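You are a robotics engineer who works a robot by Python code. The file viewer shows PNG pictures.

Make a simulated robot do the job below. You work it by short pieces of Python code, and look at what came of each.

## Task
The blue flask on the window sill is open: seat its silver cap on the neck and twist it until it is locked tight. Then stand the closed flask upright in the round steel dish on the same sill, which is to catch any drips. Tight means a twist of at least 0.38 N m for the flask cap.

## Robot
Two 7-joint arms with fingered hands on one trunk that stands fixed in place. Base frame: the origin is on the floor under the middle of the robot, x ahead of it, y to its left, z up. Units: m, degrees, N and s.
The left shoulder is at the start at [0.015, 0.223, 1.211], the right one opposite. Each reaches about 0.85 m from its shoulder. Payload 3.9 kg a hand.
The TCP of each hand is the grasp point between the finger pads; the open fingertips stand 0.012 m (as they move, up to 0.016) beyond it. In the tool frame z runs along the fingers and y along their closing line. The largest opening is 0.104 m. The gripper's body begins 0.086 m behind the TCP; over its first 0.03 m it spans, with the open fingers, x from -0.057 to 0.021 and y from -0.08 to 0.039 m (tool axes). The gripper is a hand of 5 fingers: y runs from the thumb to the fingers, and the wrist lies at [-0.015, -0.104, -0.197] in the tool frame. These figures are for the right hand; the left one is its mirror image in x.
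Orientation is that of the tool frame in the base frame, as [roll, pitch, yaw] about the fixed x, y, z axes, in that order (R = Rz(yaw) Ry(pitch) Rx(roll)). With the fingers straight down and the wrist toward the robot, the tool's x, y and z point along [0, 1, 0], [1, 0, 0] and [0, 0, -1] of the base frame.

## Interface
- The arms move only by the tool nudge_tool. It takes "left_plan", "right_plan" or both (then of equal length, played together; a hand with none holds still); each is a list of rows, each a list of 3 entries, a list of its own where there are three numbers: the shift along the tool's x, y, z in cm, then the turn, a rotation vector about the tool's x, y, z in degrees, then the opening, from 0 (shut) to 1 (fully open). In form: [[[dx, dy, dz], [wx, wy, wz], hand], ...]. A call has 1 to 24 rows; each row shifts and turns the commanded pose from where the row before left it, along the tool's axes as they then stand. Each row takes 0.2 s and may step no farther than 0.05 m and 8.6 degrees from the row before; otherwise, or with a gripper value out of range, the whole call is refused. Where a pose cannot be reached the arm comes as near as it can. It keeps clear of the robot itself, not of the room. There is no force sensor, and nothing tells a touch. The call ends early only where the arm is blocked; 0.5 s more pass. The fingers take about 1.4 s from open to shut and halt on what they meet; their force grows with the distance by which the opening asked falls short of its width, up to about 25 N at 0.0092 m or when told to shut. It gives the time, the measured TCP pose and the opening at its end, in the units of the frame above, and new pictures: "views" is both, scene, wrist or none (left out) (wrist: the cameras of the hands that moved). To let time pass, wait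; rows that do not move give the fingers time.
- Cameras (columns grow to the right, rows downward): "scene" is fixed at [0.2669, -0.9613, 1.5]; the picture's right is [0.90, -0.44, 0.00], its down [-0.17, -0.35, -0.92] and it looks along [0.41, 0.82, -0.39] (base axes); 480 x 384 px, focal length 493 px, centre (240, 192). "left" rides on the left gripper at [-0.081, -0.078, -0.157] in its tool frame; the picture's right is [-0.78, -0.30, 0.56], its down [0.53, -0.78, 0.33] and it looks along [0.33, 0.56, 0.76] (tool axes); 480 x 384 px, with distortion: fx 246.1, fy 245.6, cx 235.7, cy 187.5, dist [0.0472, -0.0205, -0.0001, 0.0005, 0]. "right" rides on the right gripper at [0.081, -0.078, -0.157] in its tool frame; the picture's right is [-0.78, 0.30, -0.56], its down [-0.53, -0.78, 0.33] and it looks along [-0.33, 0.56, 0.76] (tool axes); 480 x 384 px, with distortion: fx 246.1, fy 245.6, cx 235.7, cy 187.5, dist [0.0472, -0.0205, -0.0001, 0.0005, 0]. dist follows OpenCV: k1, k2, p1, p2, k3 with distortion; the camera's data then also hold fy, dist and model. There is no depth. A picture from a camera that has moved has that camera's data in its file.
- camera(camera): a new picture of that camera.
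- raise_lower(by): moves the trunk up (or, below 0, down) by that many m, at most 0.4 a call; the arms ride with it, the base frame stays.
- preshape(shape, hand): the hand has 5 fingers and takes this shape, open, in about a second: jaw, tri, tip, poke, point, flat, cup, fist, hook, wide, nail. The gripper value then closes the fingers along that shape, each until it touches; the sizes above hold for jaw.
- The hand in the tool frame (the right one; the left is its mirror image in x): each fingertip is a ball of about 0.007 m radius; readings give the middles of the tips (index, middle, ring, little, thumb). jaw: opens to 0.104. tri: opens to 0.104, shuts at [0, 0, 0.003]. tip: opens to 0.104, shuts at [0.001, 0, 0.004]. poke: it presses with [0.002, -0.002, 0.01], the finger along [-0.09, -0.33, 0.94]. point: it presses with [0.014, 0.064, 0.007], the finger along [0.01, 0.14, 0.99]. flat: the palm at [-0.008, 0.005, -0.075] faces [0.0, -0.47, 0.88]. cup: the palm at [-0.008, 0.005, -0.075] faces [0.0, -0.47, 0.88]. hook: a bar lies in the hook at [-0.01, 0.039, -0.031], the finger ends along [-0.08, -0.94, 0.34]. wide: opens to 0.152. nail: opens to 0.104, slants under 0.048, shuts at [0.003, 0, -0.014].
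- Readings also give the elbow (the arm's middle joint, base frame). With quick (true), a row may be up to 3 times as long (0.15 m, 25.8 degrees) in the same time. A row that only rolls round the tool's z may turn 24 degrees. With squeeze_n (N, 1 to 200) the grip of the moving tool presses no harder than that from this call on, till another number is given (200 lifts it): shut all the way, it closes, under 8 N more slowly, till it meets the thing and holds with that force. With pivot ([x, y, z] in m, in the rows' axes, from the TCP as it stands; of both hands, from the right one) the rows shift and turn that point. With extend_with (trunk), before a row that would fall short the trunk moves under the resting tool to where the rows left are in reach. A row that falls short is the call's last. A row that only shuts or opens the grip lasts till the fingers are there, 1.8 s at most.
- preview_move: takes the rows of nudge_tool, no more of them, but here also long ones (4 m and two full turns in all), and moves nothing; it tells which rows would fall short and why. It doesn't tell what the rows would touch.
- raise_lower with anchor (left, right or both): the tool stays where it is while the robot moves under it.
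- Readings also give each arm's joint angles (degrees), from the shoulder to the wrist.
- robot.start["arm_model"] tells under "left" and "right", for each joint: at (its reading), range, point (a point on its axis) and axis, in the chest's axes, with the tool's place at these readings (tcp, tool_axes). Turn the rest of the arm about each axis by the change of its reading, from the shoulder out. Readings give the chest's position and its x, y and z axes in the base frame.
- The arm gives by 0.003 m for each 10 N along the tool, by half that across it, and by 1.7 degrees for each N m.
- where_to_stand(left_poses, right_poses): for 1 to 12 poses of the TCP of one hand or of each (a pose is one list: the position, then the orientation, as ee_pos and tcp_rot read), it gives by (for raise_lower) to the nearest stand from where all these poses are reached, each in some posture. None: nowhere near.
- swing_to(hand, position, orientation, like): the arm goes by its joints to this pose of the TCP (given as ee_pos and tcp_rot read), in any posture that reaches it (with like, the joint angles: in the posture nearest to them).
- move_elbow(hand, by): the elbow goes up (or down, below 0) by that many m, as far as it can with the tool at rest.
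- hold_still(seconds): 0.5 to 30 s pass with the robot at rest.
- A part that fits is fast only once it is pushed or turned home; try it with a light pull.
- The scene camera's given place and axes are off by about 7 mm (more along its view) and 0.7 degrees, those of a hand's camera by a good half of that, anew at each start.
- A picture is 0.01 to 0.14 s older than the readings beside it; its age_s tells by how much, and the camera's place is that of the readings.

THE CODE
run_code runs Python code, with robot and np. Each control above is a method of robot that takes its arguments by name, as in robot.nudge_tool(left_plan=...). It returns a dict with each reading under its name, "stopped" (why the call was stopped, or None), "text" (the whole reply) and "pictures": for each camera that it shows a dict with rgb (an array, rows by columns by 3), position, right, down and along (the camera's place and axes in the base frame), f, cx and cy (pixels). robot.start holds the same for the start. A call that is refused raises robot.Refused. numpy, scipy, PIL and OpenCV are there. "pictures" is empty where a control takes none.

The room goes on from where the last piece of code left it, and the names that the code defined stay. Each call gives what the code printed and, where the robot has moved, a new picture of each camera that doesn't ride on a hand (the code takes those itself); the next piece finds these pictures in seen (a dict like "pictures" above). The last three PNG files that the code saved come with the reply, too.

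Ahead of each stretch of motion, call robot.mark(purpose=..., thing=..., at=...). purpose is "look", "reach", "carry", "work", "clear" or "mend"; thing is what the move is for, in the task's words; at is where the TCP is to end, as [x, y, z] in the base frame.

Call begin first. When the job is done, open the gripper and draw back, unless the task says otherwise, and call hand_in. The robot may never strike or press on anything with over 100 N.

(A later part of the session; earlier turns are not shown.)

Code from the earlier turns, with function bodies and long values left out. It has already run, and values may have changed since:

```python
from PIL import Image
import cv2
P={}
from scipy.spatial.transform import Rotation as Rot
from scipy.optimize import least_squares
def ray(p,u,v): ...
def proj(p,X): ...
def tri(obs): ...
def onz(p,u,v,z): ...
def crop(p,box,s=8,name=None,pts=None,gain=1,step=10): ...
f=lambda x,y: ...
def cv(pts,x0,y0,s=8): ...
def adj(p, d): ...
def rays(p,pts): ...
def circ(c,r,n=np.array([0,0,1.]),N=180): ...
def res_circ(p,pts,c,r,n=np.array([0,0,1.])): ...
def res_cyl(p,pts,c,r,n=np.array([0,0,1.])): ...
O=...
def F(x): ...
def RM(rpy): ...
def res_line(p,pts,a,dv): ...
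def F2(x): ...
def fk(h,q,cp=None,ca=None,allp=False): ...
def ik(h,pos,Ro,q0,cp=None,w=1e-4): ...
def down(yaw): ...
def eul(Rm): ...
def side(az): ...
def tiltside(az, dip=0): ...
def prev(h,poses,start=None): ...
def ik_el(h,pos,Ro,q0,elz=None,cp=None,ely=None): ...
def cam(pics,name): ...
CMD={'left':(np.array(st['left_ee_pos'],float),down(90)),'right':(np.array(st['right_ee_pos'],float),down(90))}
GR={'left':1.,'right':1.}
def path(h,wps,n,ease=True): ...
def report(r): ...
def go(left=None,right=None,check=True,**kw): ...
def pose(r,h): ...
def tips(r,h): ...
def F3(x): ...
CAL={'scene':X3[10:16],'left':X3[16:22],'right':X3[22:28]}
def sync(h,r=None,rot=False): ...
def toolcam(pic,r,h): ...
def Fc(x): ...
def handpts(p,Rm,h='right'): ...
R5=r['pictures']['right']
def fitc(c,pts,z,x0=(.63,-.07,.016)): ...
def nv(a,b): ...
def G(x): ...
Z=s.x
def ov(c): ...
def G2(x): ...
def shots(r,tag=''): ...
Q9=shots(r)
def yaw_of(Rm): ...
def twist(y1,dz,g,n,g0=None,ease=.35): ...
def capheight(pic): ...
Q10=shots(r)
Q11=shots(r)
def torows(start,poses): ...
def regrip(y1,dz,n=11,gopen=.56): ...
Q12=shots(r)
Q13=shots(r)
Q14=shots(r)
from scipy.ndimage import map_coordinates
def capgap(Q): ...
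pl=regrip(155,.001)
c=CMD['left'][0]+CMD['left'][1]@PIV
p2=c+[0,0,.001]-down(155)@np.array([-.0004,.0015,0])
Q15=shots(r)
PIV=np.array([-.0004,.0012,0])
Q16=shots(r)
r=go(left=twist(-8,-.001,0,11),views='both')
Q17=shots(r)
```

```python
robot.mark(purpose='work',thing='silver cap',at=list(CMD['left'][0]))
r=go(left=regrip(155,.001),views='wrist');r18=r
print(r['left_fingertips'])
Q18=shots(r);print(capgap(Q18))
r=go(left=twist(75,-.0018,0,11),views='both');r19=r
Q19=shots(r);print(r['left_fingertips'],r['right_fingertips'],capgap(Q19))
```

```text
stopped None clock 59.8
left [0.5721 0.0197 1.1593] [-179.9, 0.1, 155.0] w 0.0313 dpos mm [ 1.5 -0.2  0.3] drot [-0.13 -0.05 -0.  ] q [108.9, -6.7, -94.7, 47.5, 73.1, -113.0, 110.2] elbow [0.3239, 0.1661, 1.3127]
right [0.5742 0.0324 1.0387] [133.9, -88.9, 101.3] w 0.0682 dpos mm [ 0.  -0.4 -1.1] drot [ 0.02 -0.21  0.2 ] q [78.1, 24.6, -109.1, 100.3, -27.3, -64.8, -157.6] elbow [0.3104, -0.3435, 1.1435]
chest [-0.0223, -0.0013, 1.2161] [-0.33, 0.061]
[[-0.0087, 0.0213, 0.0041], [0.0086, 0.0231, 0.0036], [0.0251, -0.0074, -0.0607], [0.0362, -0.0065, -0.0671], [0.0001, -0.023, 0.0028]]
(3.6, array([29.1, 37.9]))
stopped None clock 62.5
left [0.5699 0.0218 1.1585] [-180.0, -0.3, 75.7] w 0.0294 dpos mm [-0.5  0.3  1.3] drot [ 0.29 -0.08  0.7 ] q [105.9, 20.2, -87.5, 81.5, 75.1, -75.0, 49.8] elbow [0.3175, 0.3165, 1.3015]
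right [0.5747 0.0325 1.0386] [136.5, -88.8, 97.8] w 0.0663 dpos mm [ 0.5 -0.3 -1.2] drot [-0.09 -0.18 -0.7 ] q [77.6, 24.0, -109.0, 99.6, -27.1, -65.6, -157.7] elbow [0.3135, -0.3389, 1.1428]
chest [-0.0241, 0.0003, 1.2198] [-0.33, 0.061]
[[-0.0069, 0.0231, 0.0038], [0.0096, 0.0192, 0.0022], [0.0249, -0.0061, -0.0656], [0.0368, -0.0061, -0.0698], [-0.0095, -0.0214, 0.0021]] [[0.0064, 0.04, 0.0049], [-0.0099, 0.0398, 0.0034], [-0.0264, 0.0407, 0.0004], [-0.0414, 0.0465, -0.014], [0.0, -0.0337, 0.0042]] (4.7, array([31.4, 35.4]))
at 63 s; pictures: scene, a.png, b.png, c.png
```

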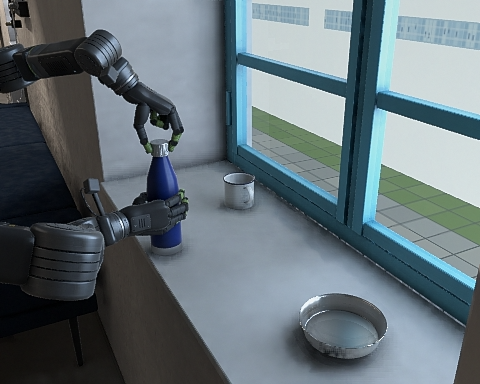

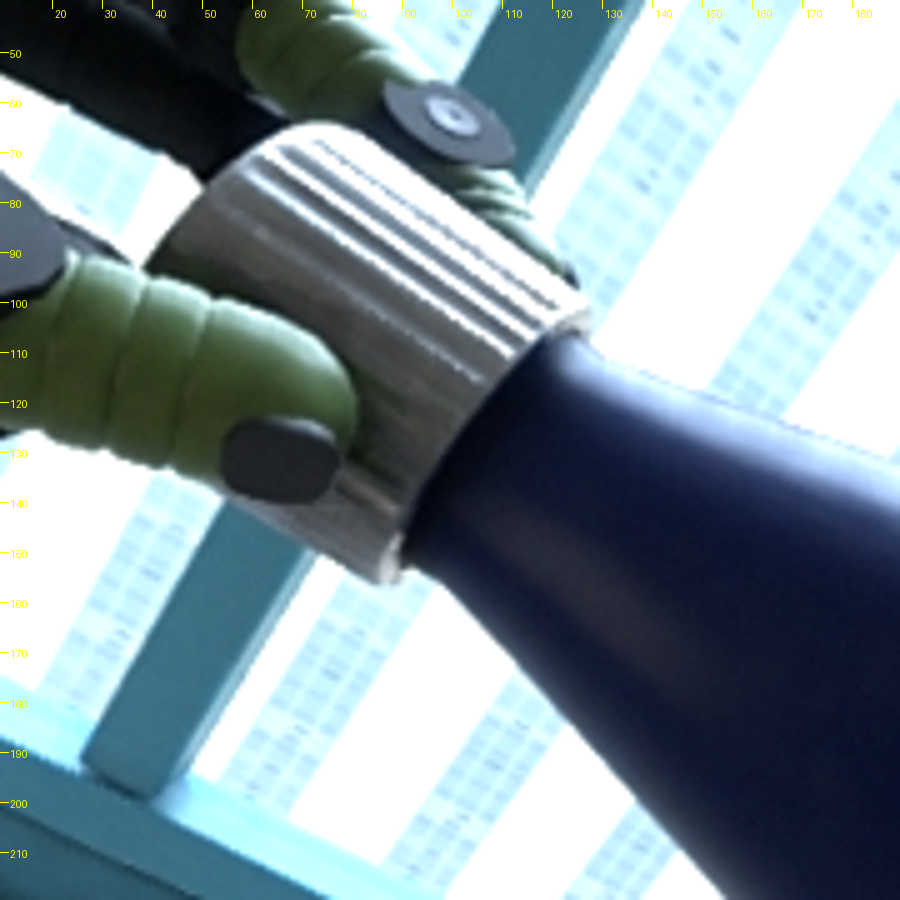

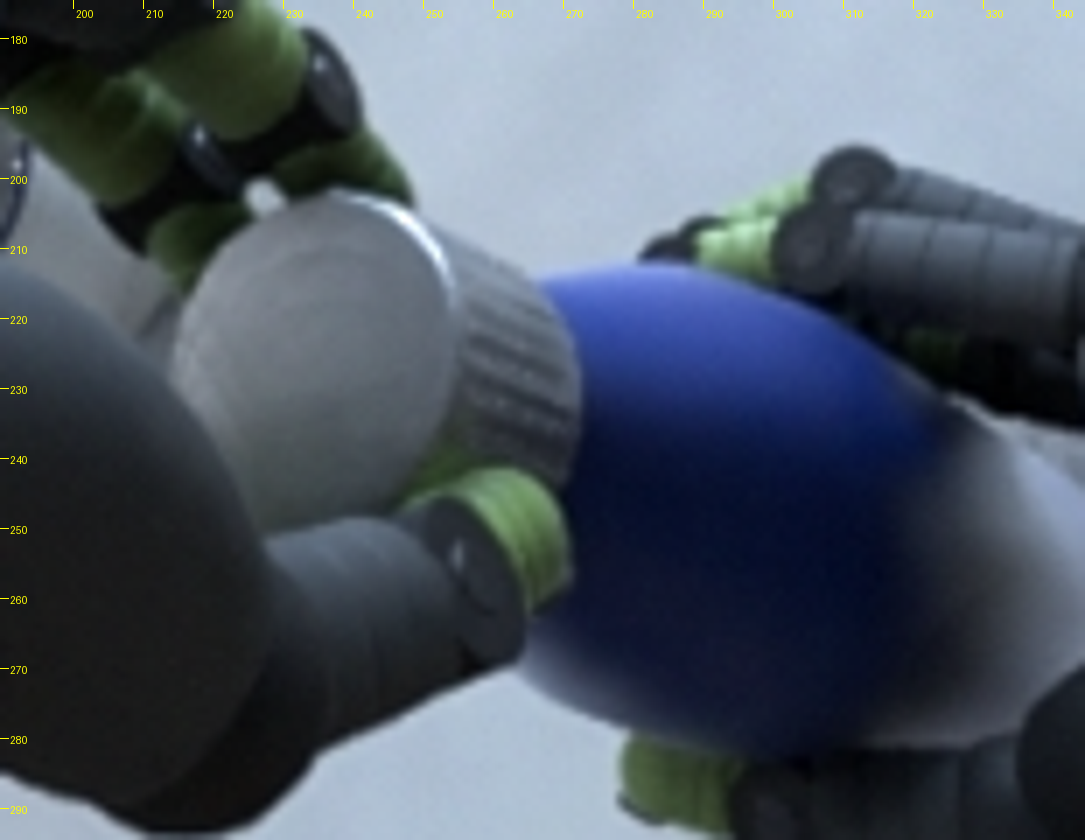

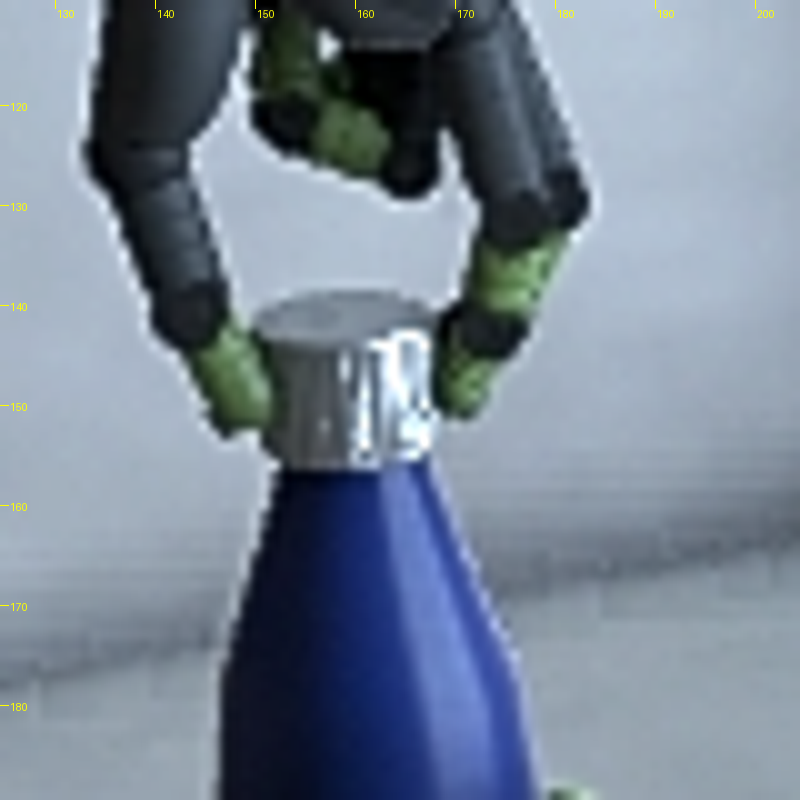

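```python
robot.mark(purpose='work',thing='silver cap',at=list(CMD['left'][0]))
r=go(left=twist(59,0,0,5,ease=0),views='both');r20=r
Q20=shots(r);print(r['left_fingertips'],r['right_fingertips'],capgap(Q20))
```

```text
stopped None clock 63.9
left [0.5704 0.0213 1.1584] [179.8, 0.1, 59.9] w 0.0284 dpos mm [-0.2 -0.5  1.2] drot [-0.19 -0.12  0.9 ] q [102.9, 22.4, -83.5, 79.8, 81.2, -70.2, 30.1] elbow [0.3155, 0.3286, 1.2875]
right [0.5761 0.0341 1.0412] [139.6, -88.6, 94.6] w 0.0662 dpos mm [1.9 1.3 1.4] drot [-0.29 -0.13 -0.8 ] q [77.6, 23.8, -109.0, 99.5, -26.8, -65.7, -157.9] elbow [0.3101, -0.338, 1.1463]
chest [-0.0242, 0.0001, 1.219] [-0.33, 0.061]
[[-0.0102, 0.0212, 0.004], [0.0091, 0.0205, 0.0041], [0.0249, -0.0061, -0.0656], [0.0368, -0.0061, -0.0698], [-0.0079, -0.0225, 0.0034]] [[0.0059, 0.0384, 0.0055], [-0.0099, 0.0398, 0.0034], [-0.0264, 0.0407, 0.0004], [-0.0414, 0.0465, -0.014], [0.0, -0.0337, 0.0042]] (4.1, array([28.6, 35.4]))
at 64 s; pictures: scene, a.png, b.png, c.png
```

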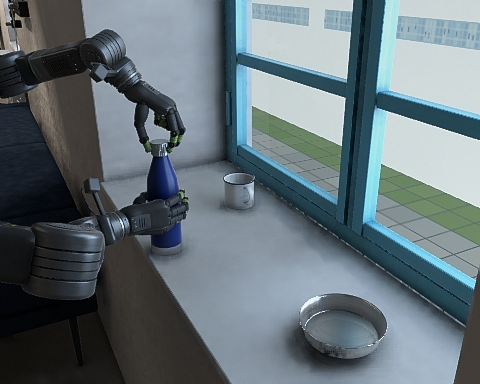

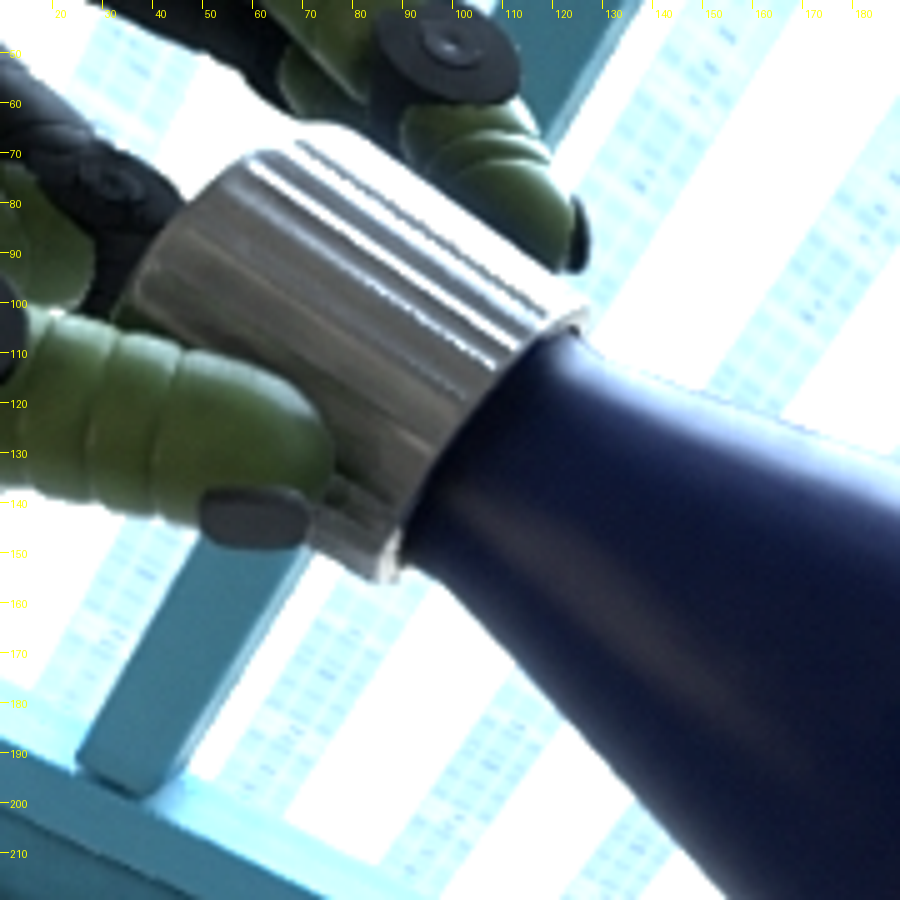

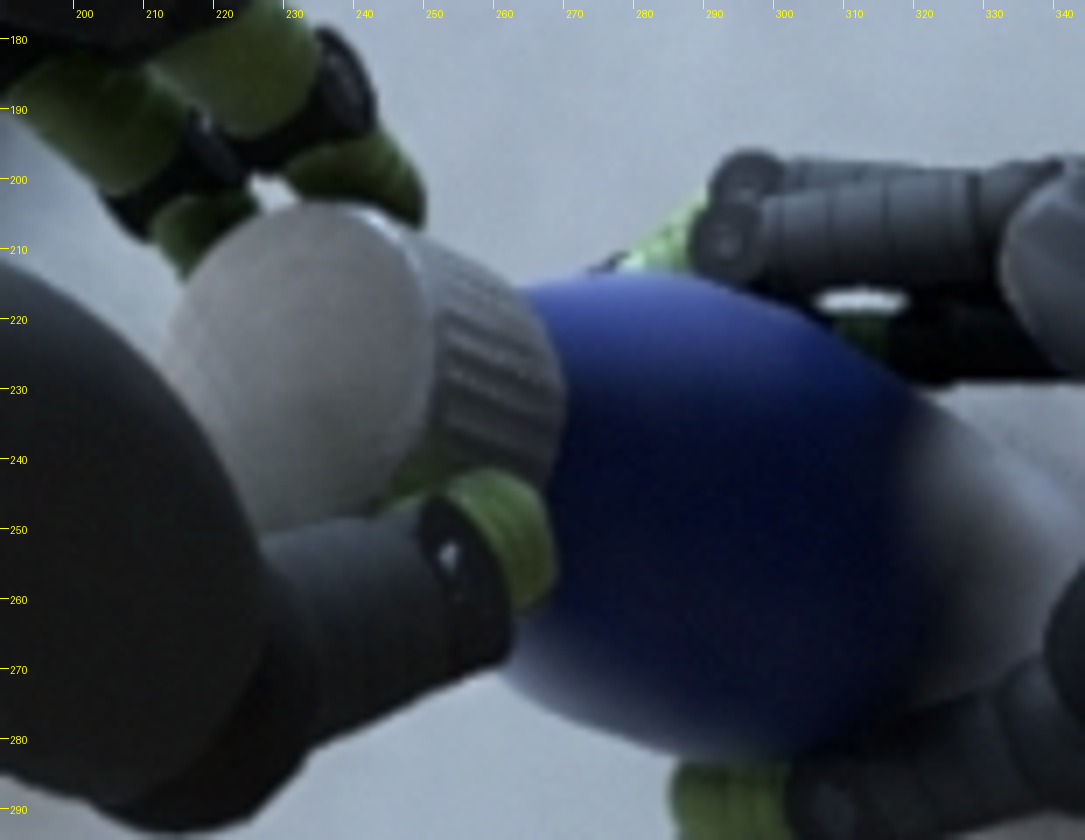

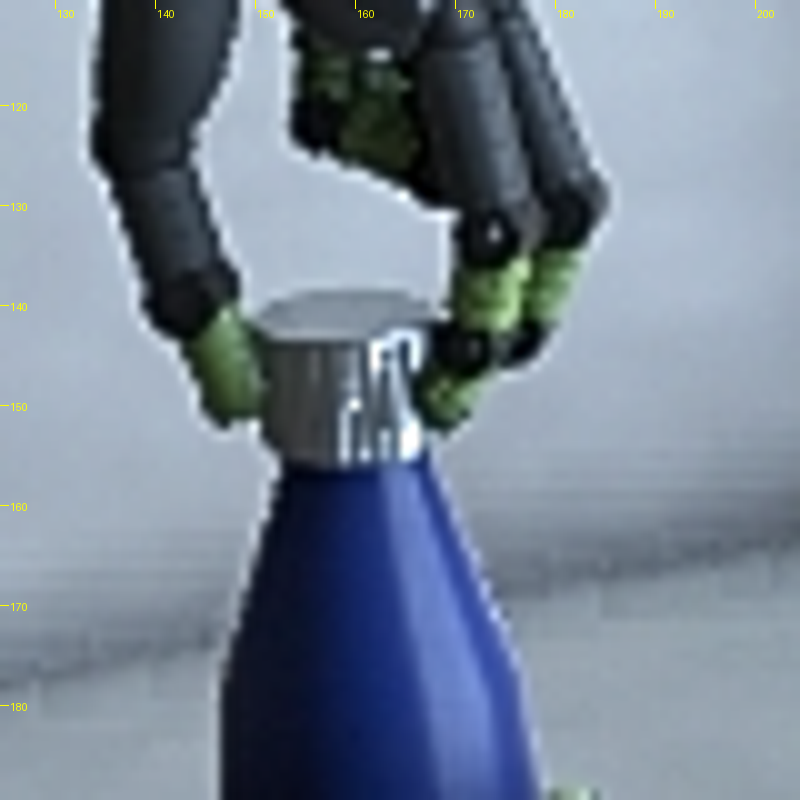

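```python
def bgrot(Pa,Pb,mask):
    ga=cv2.cvtColor(Pa['rgb'],cv2.COLOR_RGB2GRAY);gb=cv2.cvtColor(Pb['rgb'],cv2.COLOR_RGB2GRAY)
    ga=cv2.GaussianBlur(ga,(0,0),.8);gb=cv2.GaussianBlur(gb,(0,0),.8)
    gb=np.clip((gb-gb[mask>0].mean())*ga[mask>0].std()/gb[mask>0].std()+ga[mask>0].mean(),0,255).astype(np.uint8)
    p0=cv2.goodFeaturesToTrack(ga,200,.01,6,mask=mask)
    p1,ok,er=cv2.calcOpticalFlowPyrLK(ga,gb,p0,None,winSize=(17,17),maxLevel=2)
    p0=p0[ok[:,0]>0,0];p1=p1[ok[:,0]>0,0]
    a=rays(Pa,p0);b=rays(Pa,p1)
    s=least_squares(lambda w:(Rot.from_rotvec(w).apply(b)-a).ravel()*246,np.zeros(3),loss='cauchy',f_scale=.3)
    return np.round(np.degrees(s.x),2),len(a),round(float(np.median(np.abs(s.fun))),2)
mask=np.zeros((384,480),np.uint8)
cv2.fillPoly(mask,[np.array([(135,5),(185,5),(270,85),(225,140),(140,105),(125,60)])],255)
cv2.fillPoly(mask,[np.array([(65,175),(95,175),(140,235),(60,200)])],255)
for n,Q in [('270',Q13),('323',Q14),('403',Q16),('486',Q17),('566',Q19),('582',Q20)]:
    print(n,bgrot(Q18['right'],Q['right'],mask))
ims=[crop(Q['right'],(35,55,135,160),6,gain=1.6) for Q in (Q19,Q20)]
im=Image.new('RGB',(1200,630));im.paste(ims[0],(0,0));im.paste(ims[1],(600,0));im.save('a.png')
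ims=[crop(Q['left'],(225,195,285,260),10,gain=2) for Q in (Q19,Q20)]
im=Image.new('RGB',(1200,650));im.paste(ims[0],(0,0));im.paste(ims[1],(600,0));im.save('b.png')
```

```text
270 (array([-0.25, -0.09, -0.11]), 102, 0.01)
323 (array([ 0.06,  0.19, -0.13]), 102, 0.04)
403 (array([-0.04, -0.  , -0.08]), 102, 0.02)
486 (array([ 0.06,  0.14, -0.04]), 102, 0.04)
566 (array([-0.1 ,  0.01, -0.81]), 102, 0.04)
582 (array([-0.17,  0.09, -0.9 ]), 102, 0.07)
at 64 s; pictures: a.png, b.png
```

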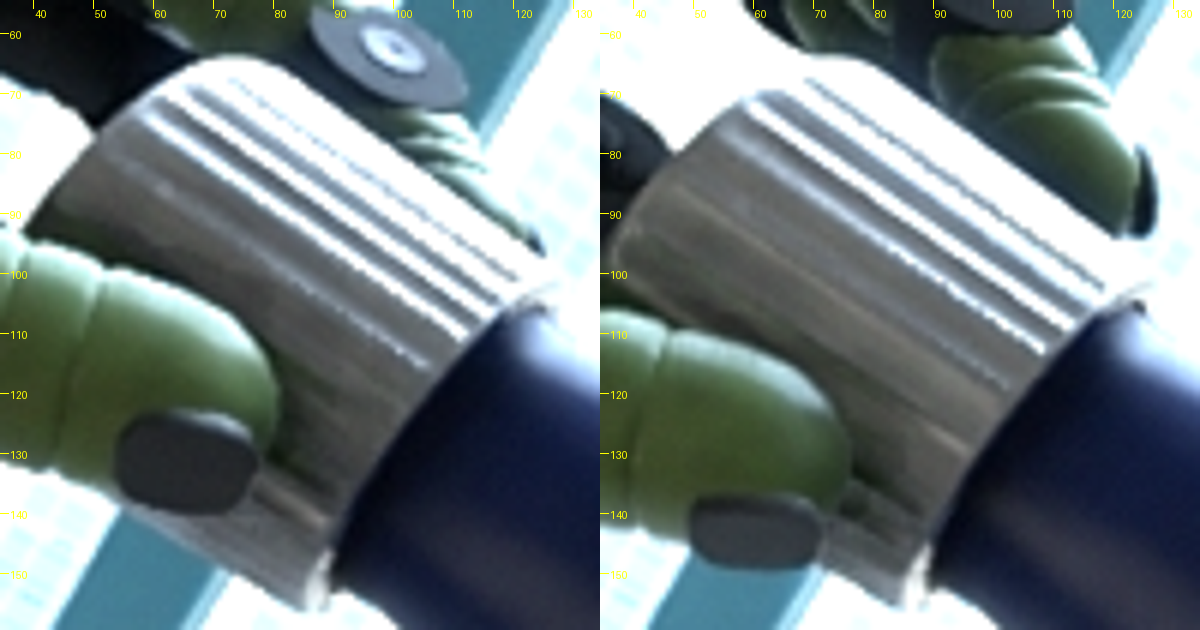

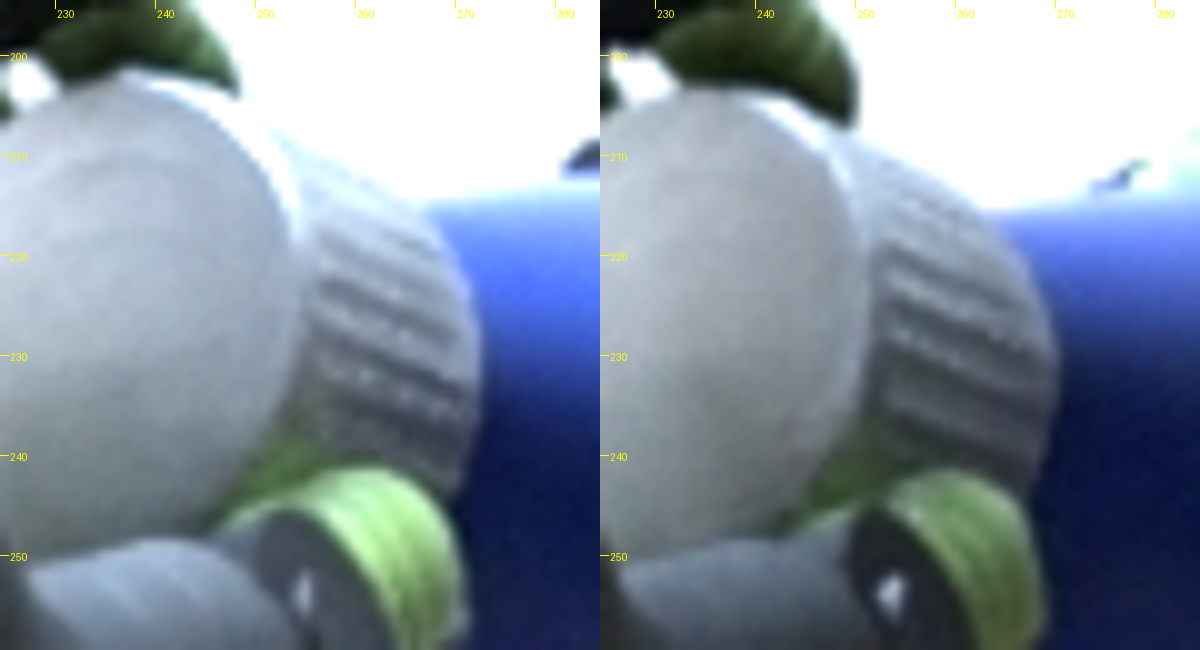

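```python
robot.mark(purpose='work',thing='silver cap',at=list(CMD['left'][0]))
r=go(left=twist(47,0,0,4,ease=0),views='both');r21=r
Q21=shots(r);print(r['left_fingertips'],r['right_fingertips'],capgap(Q21))
print(bgrot(Q18['right'],Q21['right'],mask))
ims=[crop(Q['right'],(35,55,135,160),6,gain=1.6) for Q in (Q20,Q21)]
im=Image.new('RGB',(1200,630));im.paste(ims[0],(0,0));im.paste(ims[1],(600,0));im.save('a.png')
```

```text
stopped None clock 65.0
left [0.5704 0.0218 1.1584] [179.6, 0.3, 48.0] w 0.0287 dpos mm [-0.4 -0.1  1.2] drot [-0.49 -0.09  1.  ] q [100.4, 23.0, -80.0, 76.8, 87.2, -68.8, 13.9] elbow [0.3146, 0.3366, 1.2741]
right [0.576  0.0345 1.041 ] [148.6, -88.6, 85.3] w 0.0658 dpos mm [1.8 1.7 1.2] drot [-0.3   0.09 -1.1 ] q [77.6, 23.7, -109.0, 99.5, -26.7, -66.0, -158.0] elbow [0.3124, -0.3381, 1.1423]
chest [-0.0242, 0.0002, 1.2191] [-0.33, 0.061]
[[-0.0098, 0.0216, 0.004], [0.0086, 0.0219, 0.0035], [0.0249, -0.0061, -0.0656], [0.0368, -0.0061, -0.0698], [-0.0097, -0.021, 0.0019]] [[0.0059, 0.0384, 0.0055], [-0.0099, 0.0398, 0.0034], [-0.0264, 0.0407, 0.0004], [-0.0414, 0.0465, -0.014], [0.0, -0.0337, 0.0042]] (3.8, array([28.5, 35.3]))
(array([-0.26,  0.06, -1.1 ]), 102, 0.09)
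at 65 s; pictures: scene, b.png, c.png, a.png
```

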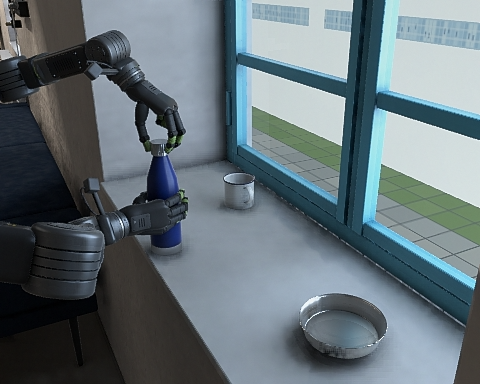

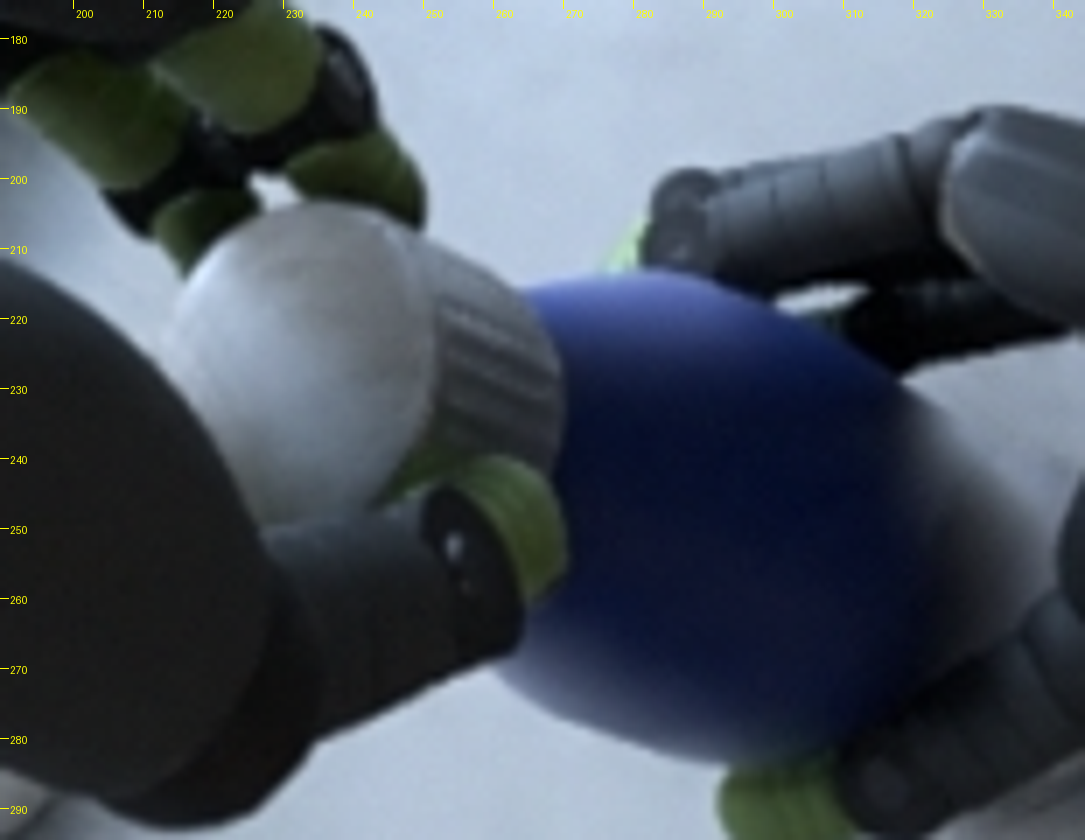

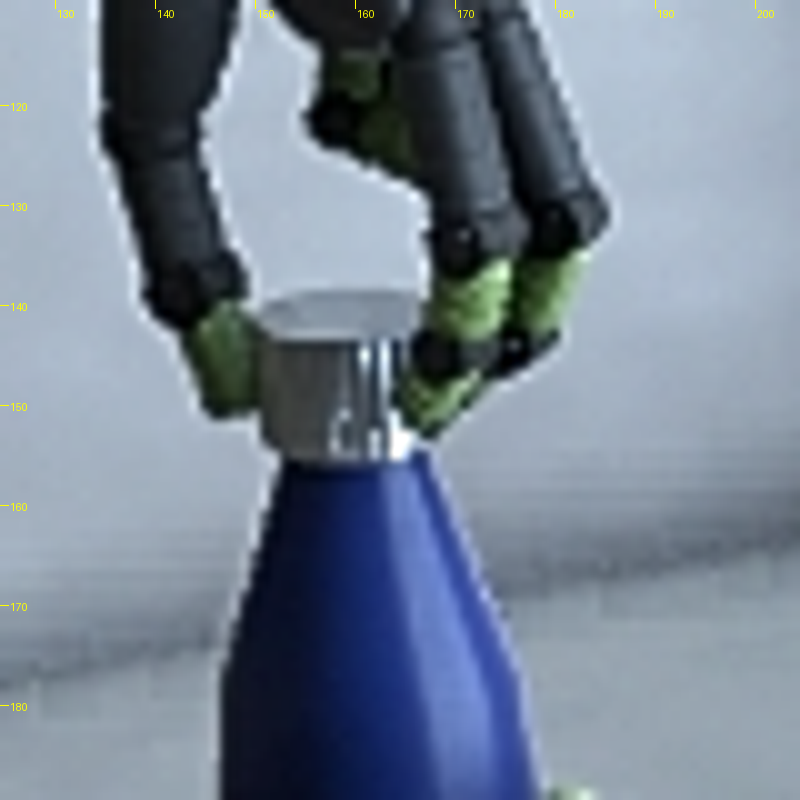

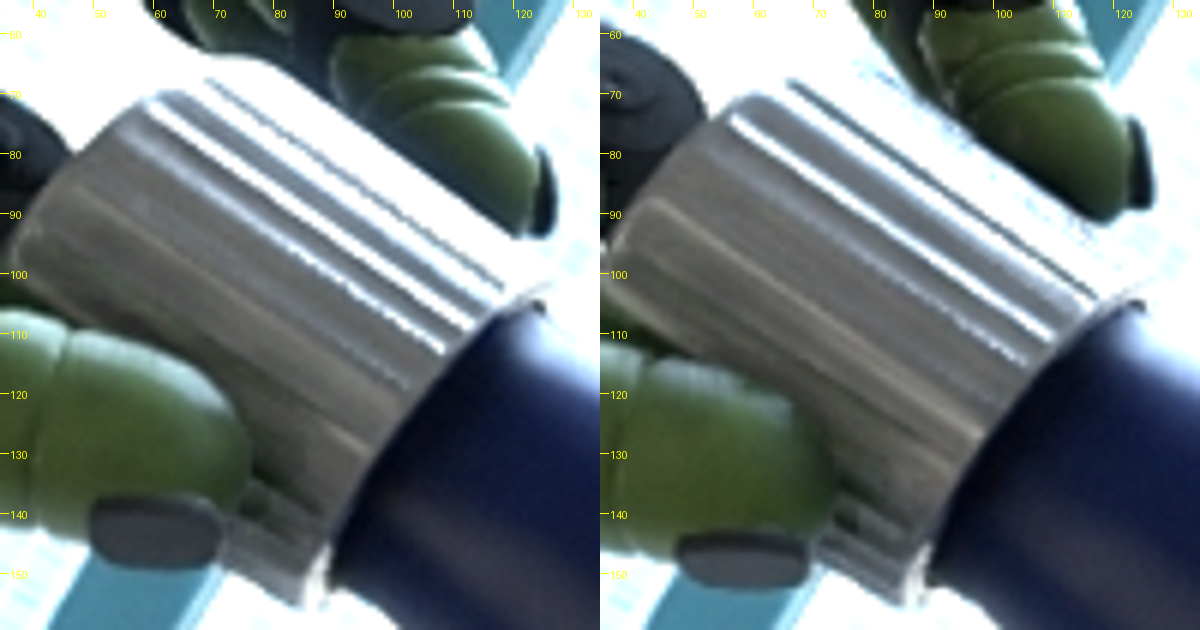

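```python
p,Rm=CMD['left']
end=np.array([.46,.17,1.27])
robot.mark(purpose='clear',thing='silver cap',at=list(end))
GR['left']=.62
pl=[(p,Rm,.62)]+path('left',[(p+[-.001,.002,.045],Rm,.7),(p+[-.03,.045,.09],down(55),.85),(end,down(75),1)],11)
GR['left']=0
r=go(left=pl,views='both');r22=r
Q22=shots(r);print(r['right_fingertips'],capgap(Q22),bgrot(Q18['right'],Q22['right'],mask))
R22=Q22['right'];R22c=adj(adj(R22,CAL['right']),Z[14:20])
Image.fromarray(np.clip(R22['rgb']*1.3,0,255).astype(np.uint8)).resize((1200,960),Image.BICUBIC).save('b.png')
R5c=adj(R5,CAL['right'])
crop(R5,(330,0,480,110),7,'c.png',pts=np.vstack([proj(R5c,circ([.7433,-.4203,.9447],.0756,N=48)),proj(R5c,circ([.7433,-.4203,.9071],.0602,N=48))]),gain=1.5)
```

```text
stopped None clock 69.7
left [0.4601 0.1684 1.2714] [-179.8, 0.1, 74.8] w 0.098 dpos mm [ 0.1 -1.6  1.4] drot [-0.04  0.22 -0.2 ] q [118.9, 45.8, -79.1, 101.2, 90.8, -88.7, 42.7] elbow [0.2279, 0.4455, 1.3333]
right [0.5748 0.0336 1.04  ] [141.6, -88.8, 93.4] w 0.0638 dpos mm [0.6 0.8 0.2] drot [-0.1  -0.07  0.  ] q [78.1, 24.6, -109.1, 100.2, -27.2, -64.7, -157.6] elbow [0.307, -0.3426, 1.1463]
chest [-0.0242, 0.0007, 1.2147] [-0.33, 0.061]
[[0.0059, 0.0407, 0.0048], [-0.0115, 0.0387, 0.0039], [-0.0264, 0.0407, 0.0004], [-0.0421, 0.0483, -0.0151], [-0.0003, -0.0331, 0.0034]] (3.5, array([29.4, 33.1])) (array([-0.14,  0.  , -0.02]), 102, 0.03)
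at 70 s; pictures: scene, a.png, b.png, c.png
```

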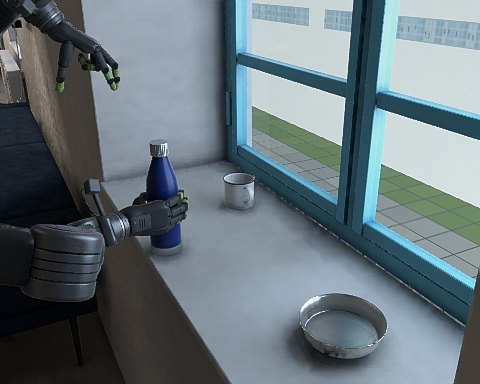

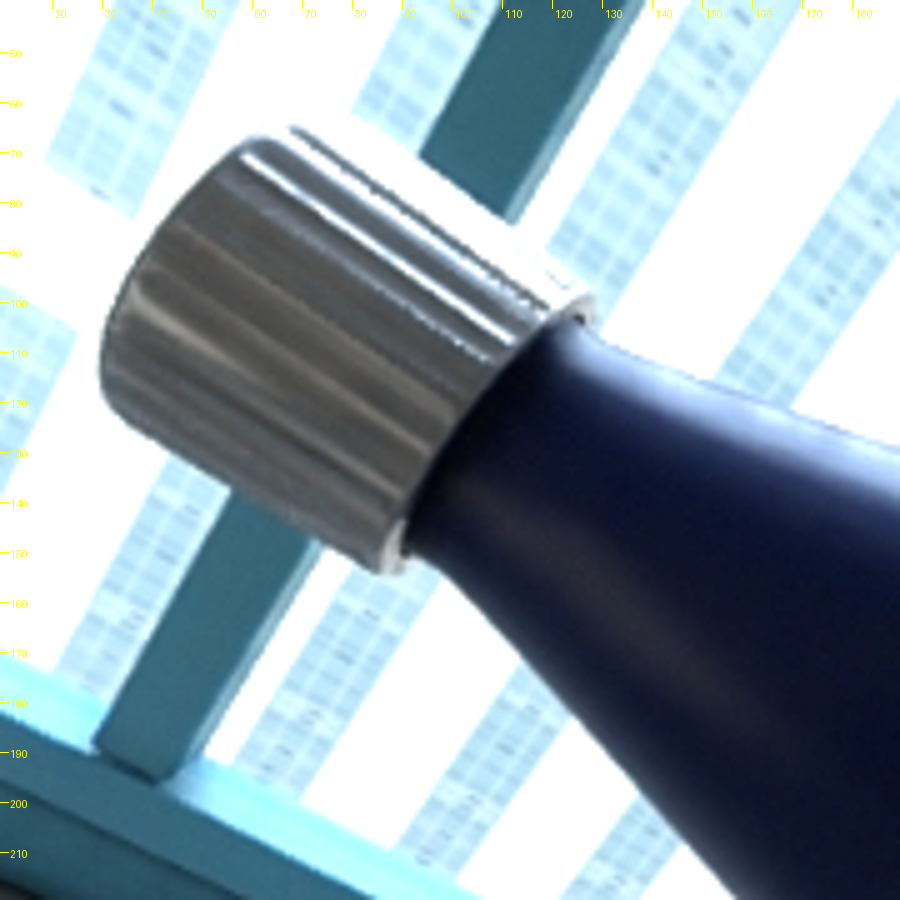

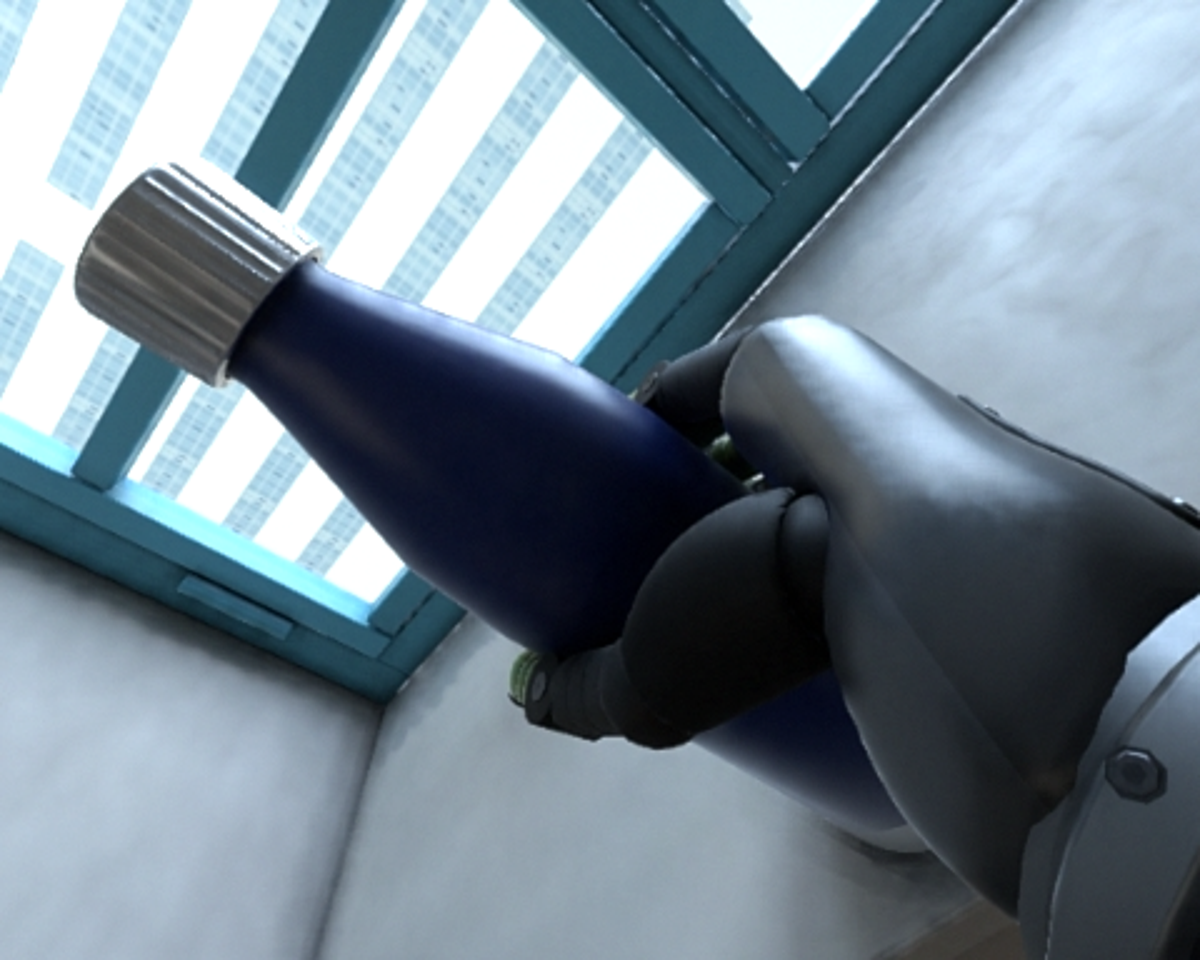

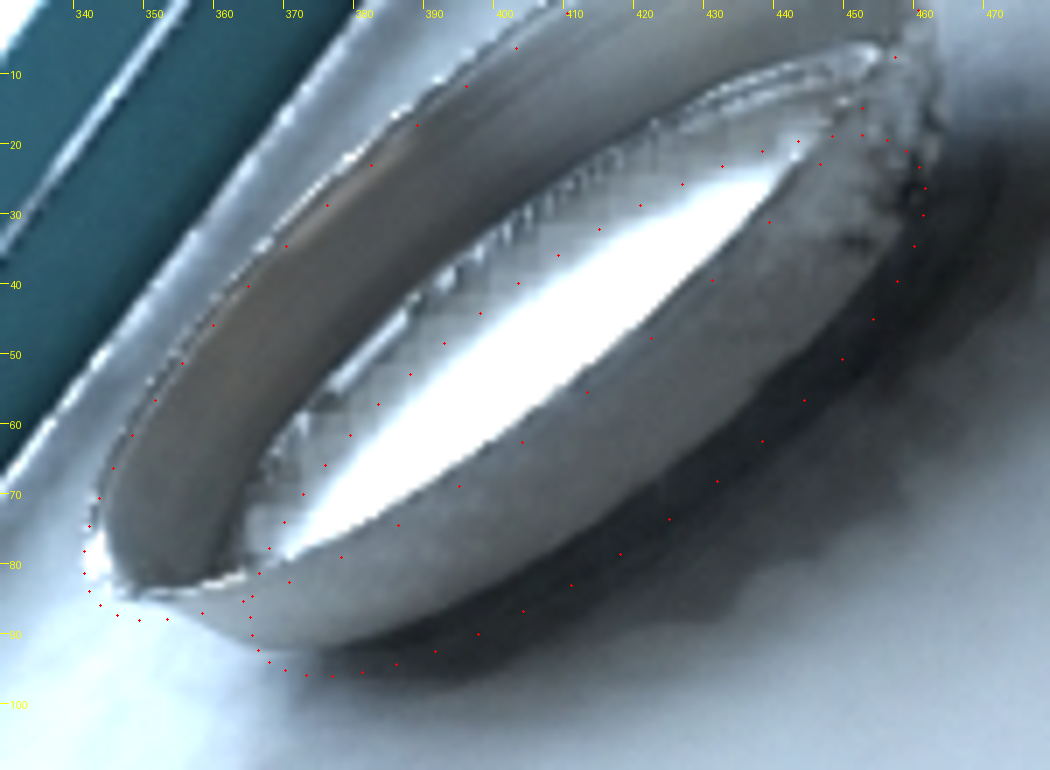

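```python
Sc,Lc,Rc=[adj(P[k],CAL[k]) for k in ['scene','left','right']]
D={'S':(Sc,O['S']['rim'],O['S']['dbot'],cv([(165,370),(230,285),(340,245),(450,245),(560,275),(660,330),(730,410),(748,470)],285,280)),
   'R':(Rc,O['R']['rim'],np.zeros((0,2)),cv([(190,215),(280,187),(380,215),(470,290),(525,420),(520,530),(460,615)],190,150,10)),
   'L':(Lc,O['L']['rim'],O['L']['dbot'],cv([(208,380),(235,290),(320,200),(430,125),(540,70)],425,0,10)),
   'R5':(R5c,cv([(85,545),(110,455),(200,315),(350,160),(500,35),(130,597),(240,578),(400,505),(600,360),(780,185)],330,0,7),cv([(290,650),(400,628),(550,555),(700,440),(840,305)],330,0,7),cv([(235,545),(265,455),(350,350),(500,215),(650,125),(800,55)],330,0,7))}
def FD(x):
    dx,dy,zr,rr,zb,rb,zi,ri=x[:8];out=[]
    for i,(k,(c,a,b,d)) in enumerate(D.items()):
        w=x[8+3*i:11+3*i];c=adj(c,np.r_[0,0,0,w])
        out+=[res_circ(c,a,[dx,dy,zr],rr),res_circ(c,b,[dx,dy,zb],rb),res_circ(c,d,[dx,dy,zi],ri),w/.003*.5]
    return np.concatenate(out)
s=least_squares(FD,np.r_[.7433,-.4203,.9447,.0756,.91,.06,.912,.06,np.zeros(12)],x_scale=.01);print(s.x,np.round(s.fun,1));DX=s.x
print(np.sqrt(np.diag(np.linalg.inv(s.jac.T@s.jac)*.25))[:8])
S22c=adj(adj(Q22['scene'],CAL['scene']),Z[26:32])
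crop(Q22['scene'],(130,130,200,265),7,'a.png',gain=1.6)
crop(R22,(140,110,390,360),4,'b.png',gain=2)
```

```text
[ 0.7419 -0.4214  0.9465  0.0756  0.916   0.065   0.9167  0.064   0.0006
  0.0002 -0.0005 -0.001   0.0016  0.0001  0.0013  0.0021 -0.0002 -0.0037
 -0.0009  0.0054] [-0.5 -0.5  0.4  0.6  0.7 -0.2  0.2  0.6  0.  -0.3 -0.1  0.1 -0.2  0.3
  0.7  0.1  0.3 -0.2 -0.3 -0.4 -0.   0.2  0.  -0.5 -0.6 -0.5  0.   0.1
  0.  -0.1 -0.3 -0.8 -0.1 -0.2 -0.2  0.  -0.3 -0.4 -0.   0.3  0.6  0.5
  0.1  0.2 -0.1  0.2  0.5 -0.2  0.3  0.   0.5 -0.2 -0.  -0.1 -0.2 -0.1
 -0.1 -0.1  0.2  0.1 -0.3  0.5  0.5 -0.4 -0.6 -0.3  0.2  0.4 -0.   0.1
  0.   0.4 -0.1 -0.3  0.2 -0.1  0.7  0.5 -0.  -0.1  0.3  0.5 -0.5 -0.6
 -1.7  0.6  0.8  0.9 -0.2  0.5 -0.6 -0.2  0.9]
[0.0016 0.0011 0.0014 0.0002 0.0018 0.0009 0.0016 0.0004]
at 70 s; pictures: a.png, b.png
```

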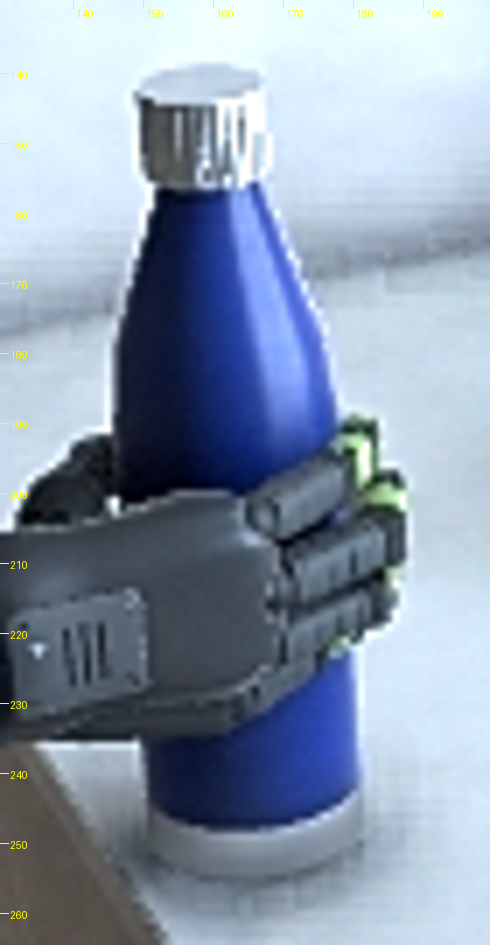

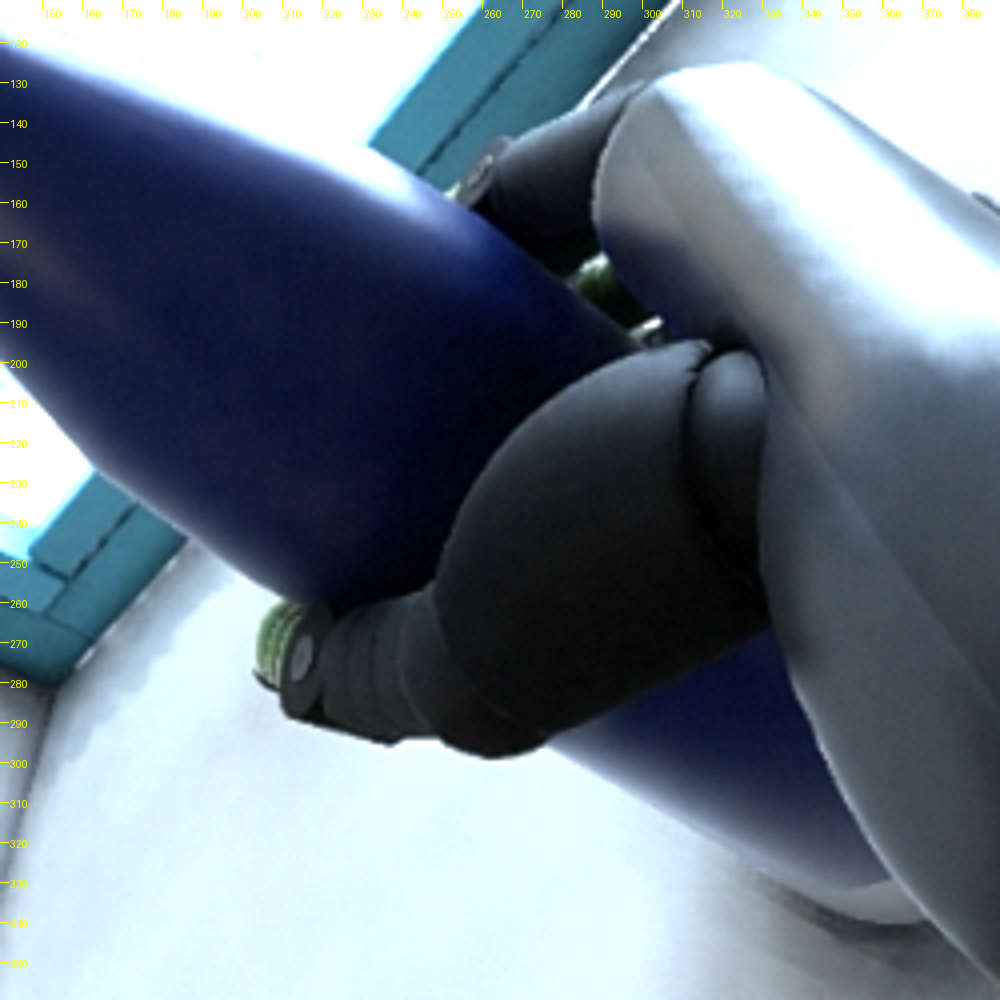

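```python
inner=cv([(250,345),(320,322),(400,313),(520,325),(620,365),(700,425)],285,280)
s=least_squares(lambda x:res_circ(adj(Sc,np.r_[0,0,0,DX[8:11]]),inner,[DX[0],DX[1],x[0]],x[1]),[.91,.05],x_scale=.01);print('inner',s.x,np.round(s.fun,1))
Rcs=cv([(130,428),(250,497),(365,565),(425,160),(505,218)],10,40,5)
Rb=cv([(150,505),(270,590),(570,750),(740,860),(480,212),(620,335)],140,110,4)
Rbot=cv([(810,905),(880,922)],140,110,4)
Sb=cv([(114,420),(143,780),(338,400),(360,780)],130,130,7);Scp=cv([(137,130),(268,130)],130,130,7);Sbot=cv([(200,872),(260,878),(320,865)],130,130,7)
def FF(x):
    b=x[:3];n=nv(*x[3:5])
    return np.r_[res_cyl(R22c,Rcs,b,.0201,n),res_cyl(R22c,Rb,b,.0356,n),res_circ(R22c,Rbot,b,.035,n),res_cyl(S22c,Sb,b,.0356,n),res_cyl(S22c,Scp,b,.0201,n),res_circ(S22c,Sbot,b,.035,n)]
s=least_squares(FF,[.571,.021,.907,0,0],x_scale=.01);print(s.x[:3],np.degrees(s.x[3:]),np.round(s.fun,1));FB=s.x
sync('right');pr,Rr=CMD['right']
botT=Rr.T@(np.array([FB[0],FB[1],.9071])-pr);print(botT)
DISH=np.array([.742,-.421])
def carrypose(b,rot):
    Rq=Rot.from_rotvec([0,0,rot],degrees=True).as_matrix()@Rr
    return (np.array(b)-Rq@botT,Rq,0)
b0=np.array([FB[0],FB[1],.9071])
wps=[carrypose(b0+[.002,-.006,.035],-1),carrypose([.63,-.17,.985],-19),carrypose([.725,-.385,.985],-37),carrypose([*DISH,.96],-40)]
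plc=path('right',wps,24)
print(prev('right',plc))
print(prev('right',wps+[carrypose([*DISH,.905],-40)]))
for w in plc[::2]: print(w[0]+w[1]@botT)
```

```text
inner [0.8934 0.0683] [-0.9 -0.6 -0.2  0.5  0.6  0.6]
[0.5666 0.0186 0.9092] [ 0.7057 -0.0023] [ 1.2  0.7  0.5 -0.2 -0.  -2.5  0.8 -1.7  0.2  1.9 -0.5  2.   0.9 -0.7
 -0.9  0.6  1.1  0.2 -0.3 -1.  -0.3  0.3]
[-0.1332  0.0004 -0.0149]
every row is in reach
right fingertips at the last pose, as now bent (base frame): [[0.773, -0.455, 1.097], [0.772, -0.453, 1.08], [0.768, -0.457, 1.064], [0.755, -0.468, 1.05], [0.753, -0.384, 1.09]]
every row is in reach
right fingertips at the last pose, as now bent (base frame): [[0.773, -0.455, 1.042], [0.771, -0.453, 1.025], [0.768, -0.457, 1.009], [0.755, -0.468, 0.995], [0.753, -0.384, 1.035]]
[0.5671 0.0173 0.9189]
[0.5692 0.0106 0.9473]
[ 0.5756 -0.0105  0.9709]
[ 0.5883 -0.0501  0.9832]
[ 0.6068 -0.1053  0.9854]
[ 0.629  -0.1672  0.9849]
[ 0.652  -0.2256  0.99  ]
[ 0.6743 -0.277   0.9974]
[ 0.6947 -0.3214  1.0005]
[ 0.7126 -0.3589  0.9956]
[ 0.7271 -0.3894  0.9825]
[ 0.738  -0.4125  0.9665]
at 70 s; pictures: scene
```

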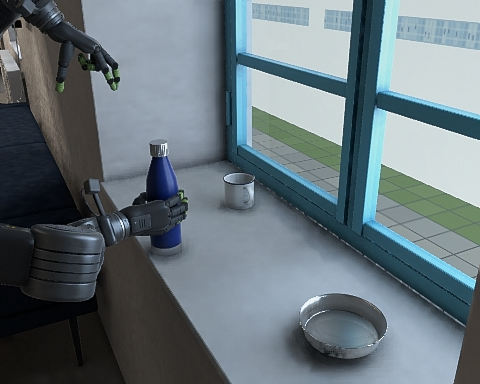

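```python
wps=[carrypose(b0+[.002,-.006,.03],-1),carrypose([.63,-.17,.975],-19),carrypose([.722,-.378,.975],-36),carrypose([*DISH,.955],-40)]
plc=path('right',wps,24)
print(np.array([w[0]+w[1]@botT for w in plc[13:]]))
robot.mark(purpose='carry',thing='blue flask',at=list(carrypose([*DISH,.917],-40)[0]))
r=go(right=plc,views='both');r23=r
print(r['right_fingertips'])
R23=r['pictures']['right'];S23=r['pictures']['scene']
R23c=adj(R23,CAL['right']);S23c=adj(S23,CAL['scene'])
p_,R_=pose(r,'right');b=p_+R_@botT;print(b)
def ov(c): return np.vstack([proj(c,circ(b,.0355,N=36)),proj(c,circ(b+[0,0,.26],.02,N=24)),proj(c,circ([*DISH,.9465],.0756,N=48))])
crop(R23,(0,0,480,384),3,'a.png',pts=ov(R23c),gain=1.5,step=20)
crop(S23,(270,140,420,370),4,'b.png',pts=ov(S23c),gain=1.4)
```

```text
[[ 0.663  -0.2509  0.98  ]
 [ 0.6736 -0.2748  0.9825]
 [ 0.6838 -0.2971  0.9842]
 [ 0.6936 -0.318   0.9848]
 [ 0.7028 -0.3374  0.9839]
 [ 0.7114 -0.3555  0.9812]
 [ 0.7192 -0.3721  0.977 ]
 [ 0.7263 -0.3872  0.9714]
 [ 0.7325 -0.4005  0.9654]
 [ 0.7378 -0.4119  0.9597]
 [ 0.742  -0.421   0.955 ]]
stopped None clock 75.8
left [0.4613 0.1665 1.2726] [-179.8, 0.1, 74.8] w 0.098 dpos mm [ 1.3 -3.5  2.6] drot [-0.04  0.22 -0.2 ] q [118.4, 46.2, -79.3, 102.2, 90.5, -88.2, 43.2] elbow [0.2248, 0.4435, 1.3392]
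right [ 0.758  -0.4162  1.0858] [144.8, -89.0, 50.1] w 0.0623 dpos mm [ 0.1 -1.4 -2.1] drot [ 0.07 -0.07 -0.1 ] q [85.7, 42.5, -111.4, 61.3, -16.3, -45.0, -147.1] elbow [0.2626, -0.4289, 1.1926]
chest [-0.0223, -0.0012, 1.2212] [-0.33, 0.061]
[[0.0059, 0.0386, 0.0054], [-0.0115, 0.0387, 0.0039], [-0.0264, 0.0407, 0.0004], [-0.0433, 0.0461, -0.0144], [0.0004, -0.0327, 0.0039]]
[ 0.7422 -0.4222  0.9529]
at 76 s; pictures: scene, a.png, b.png
```

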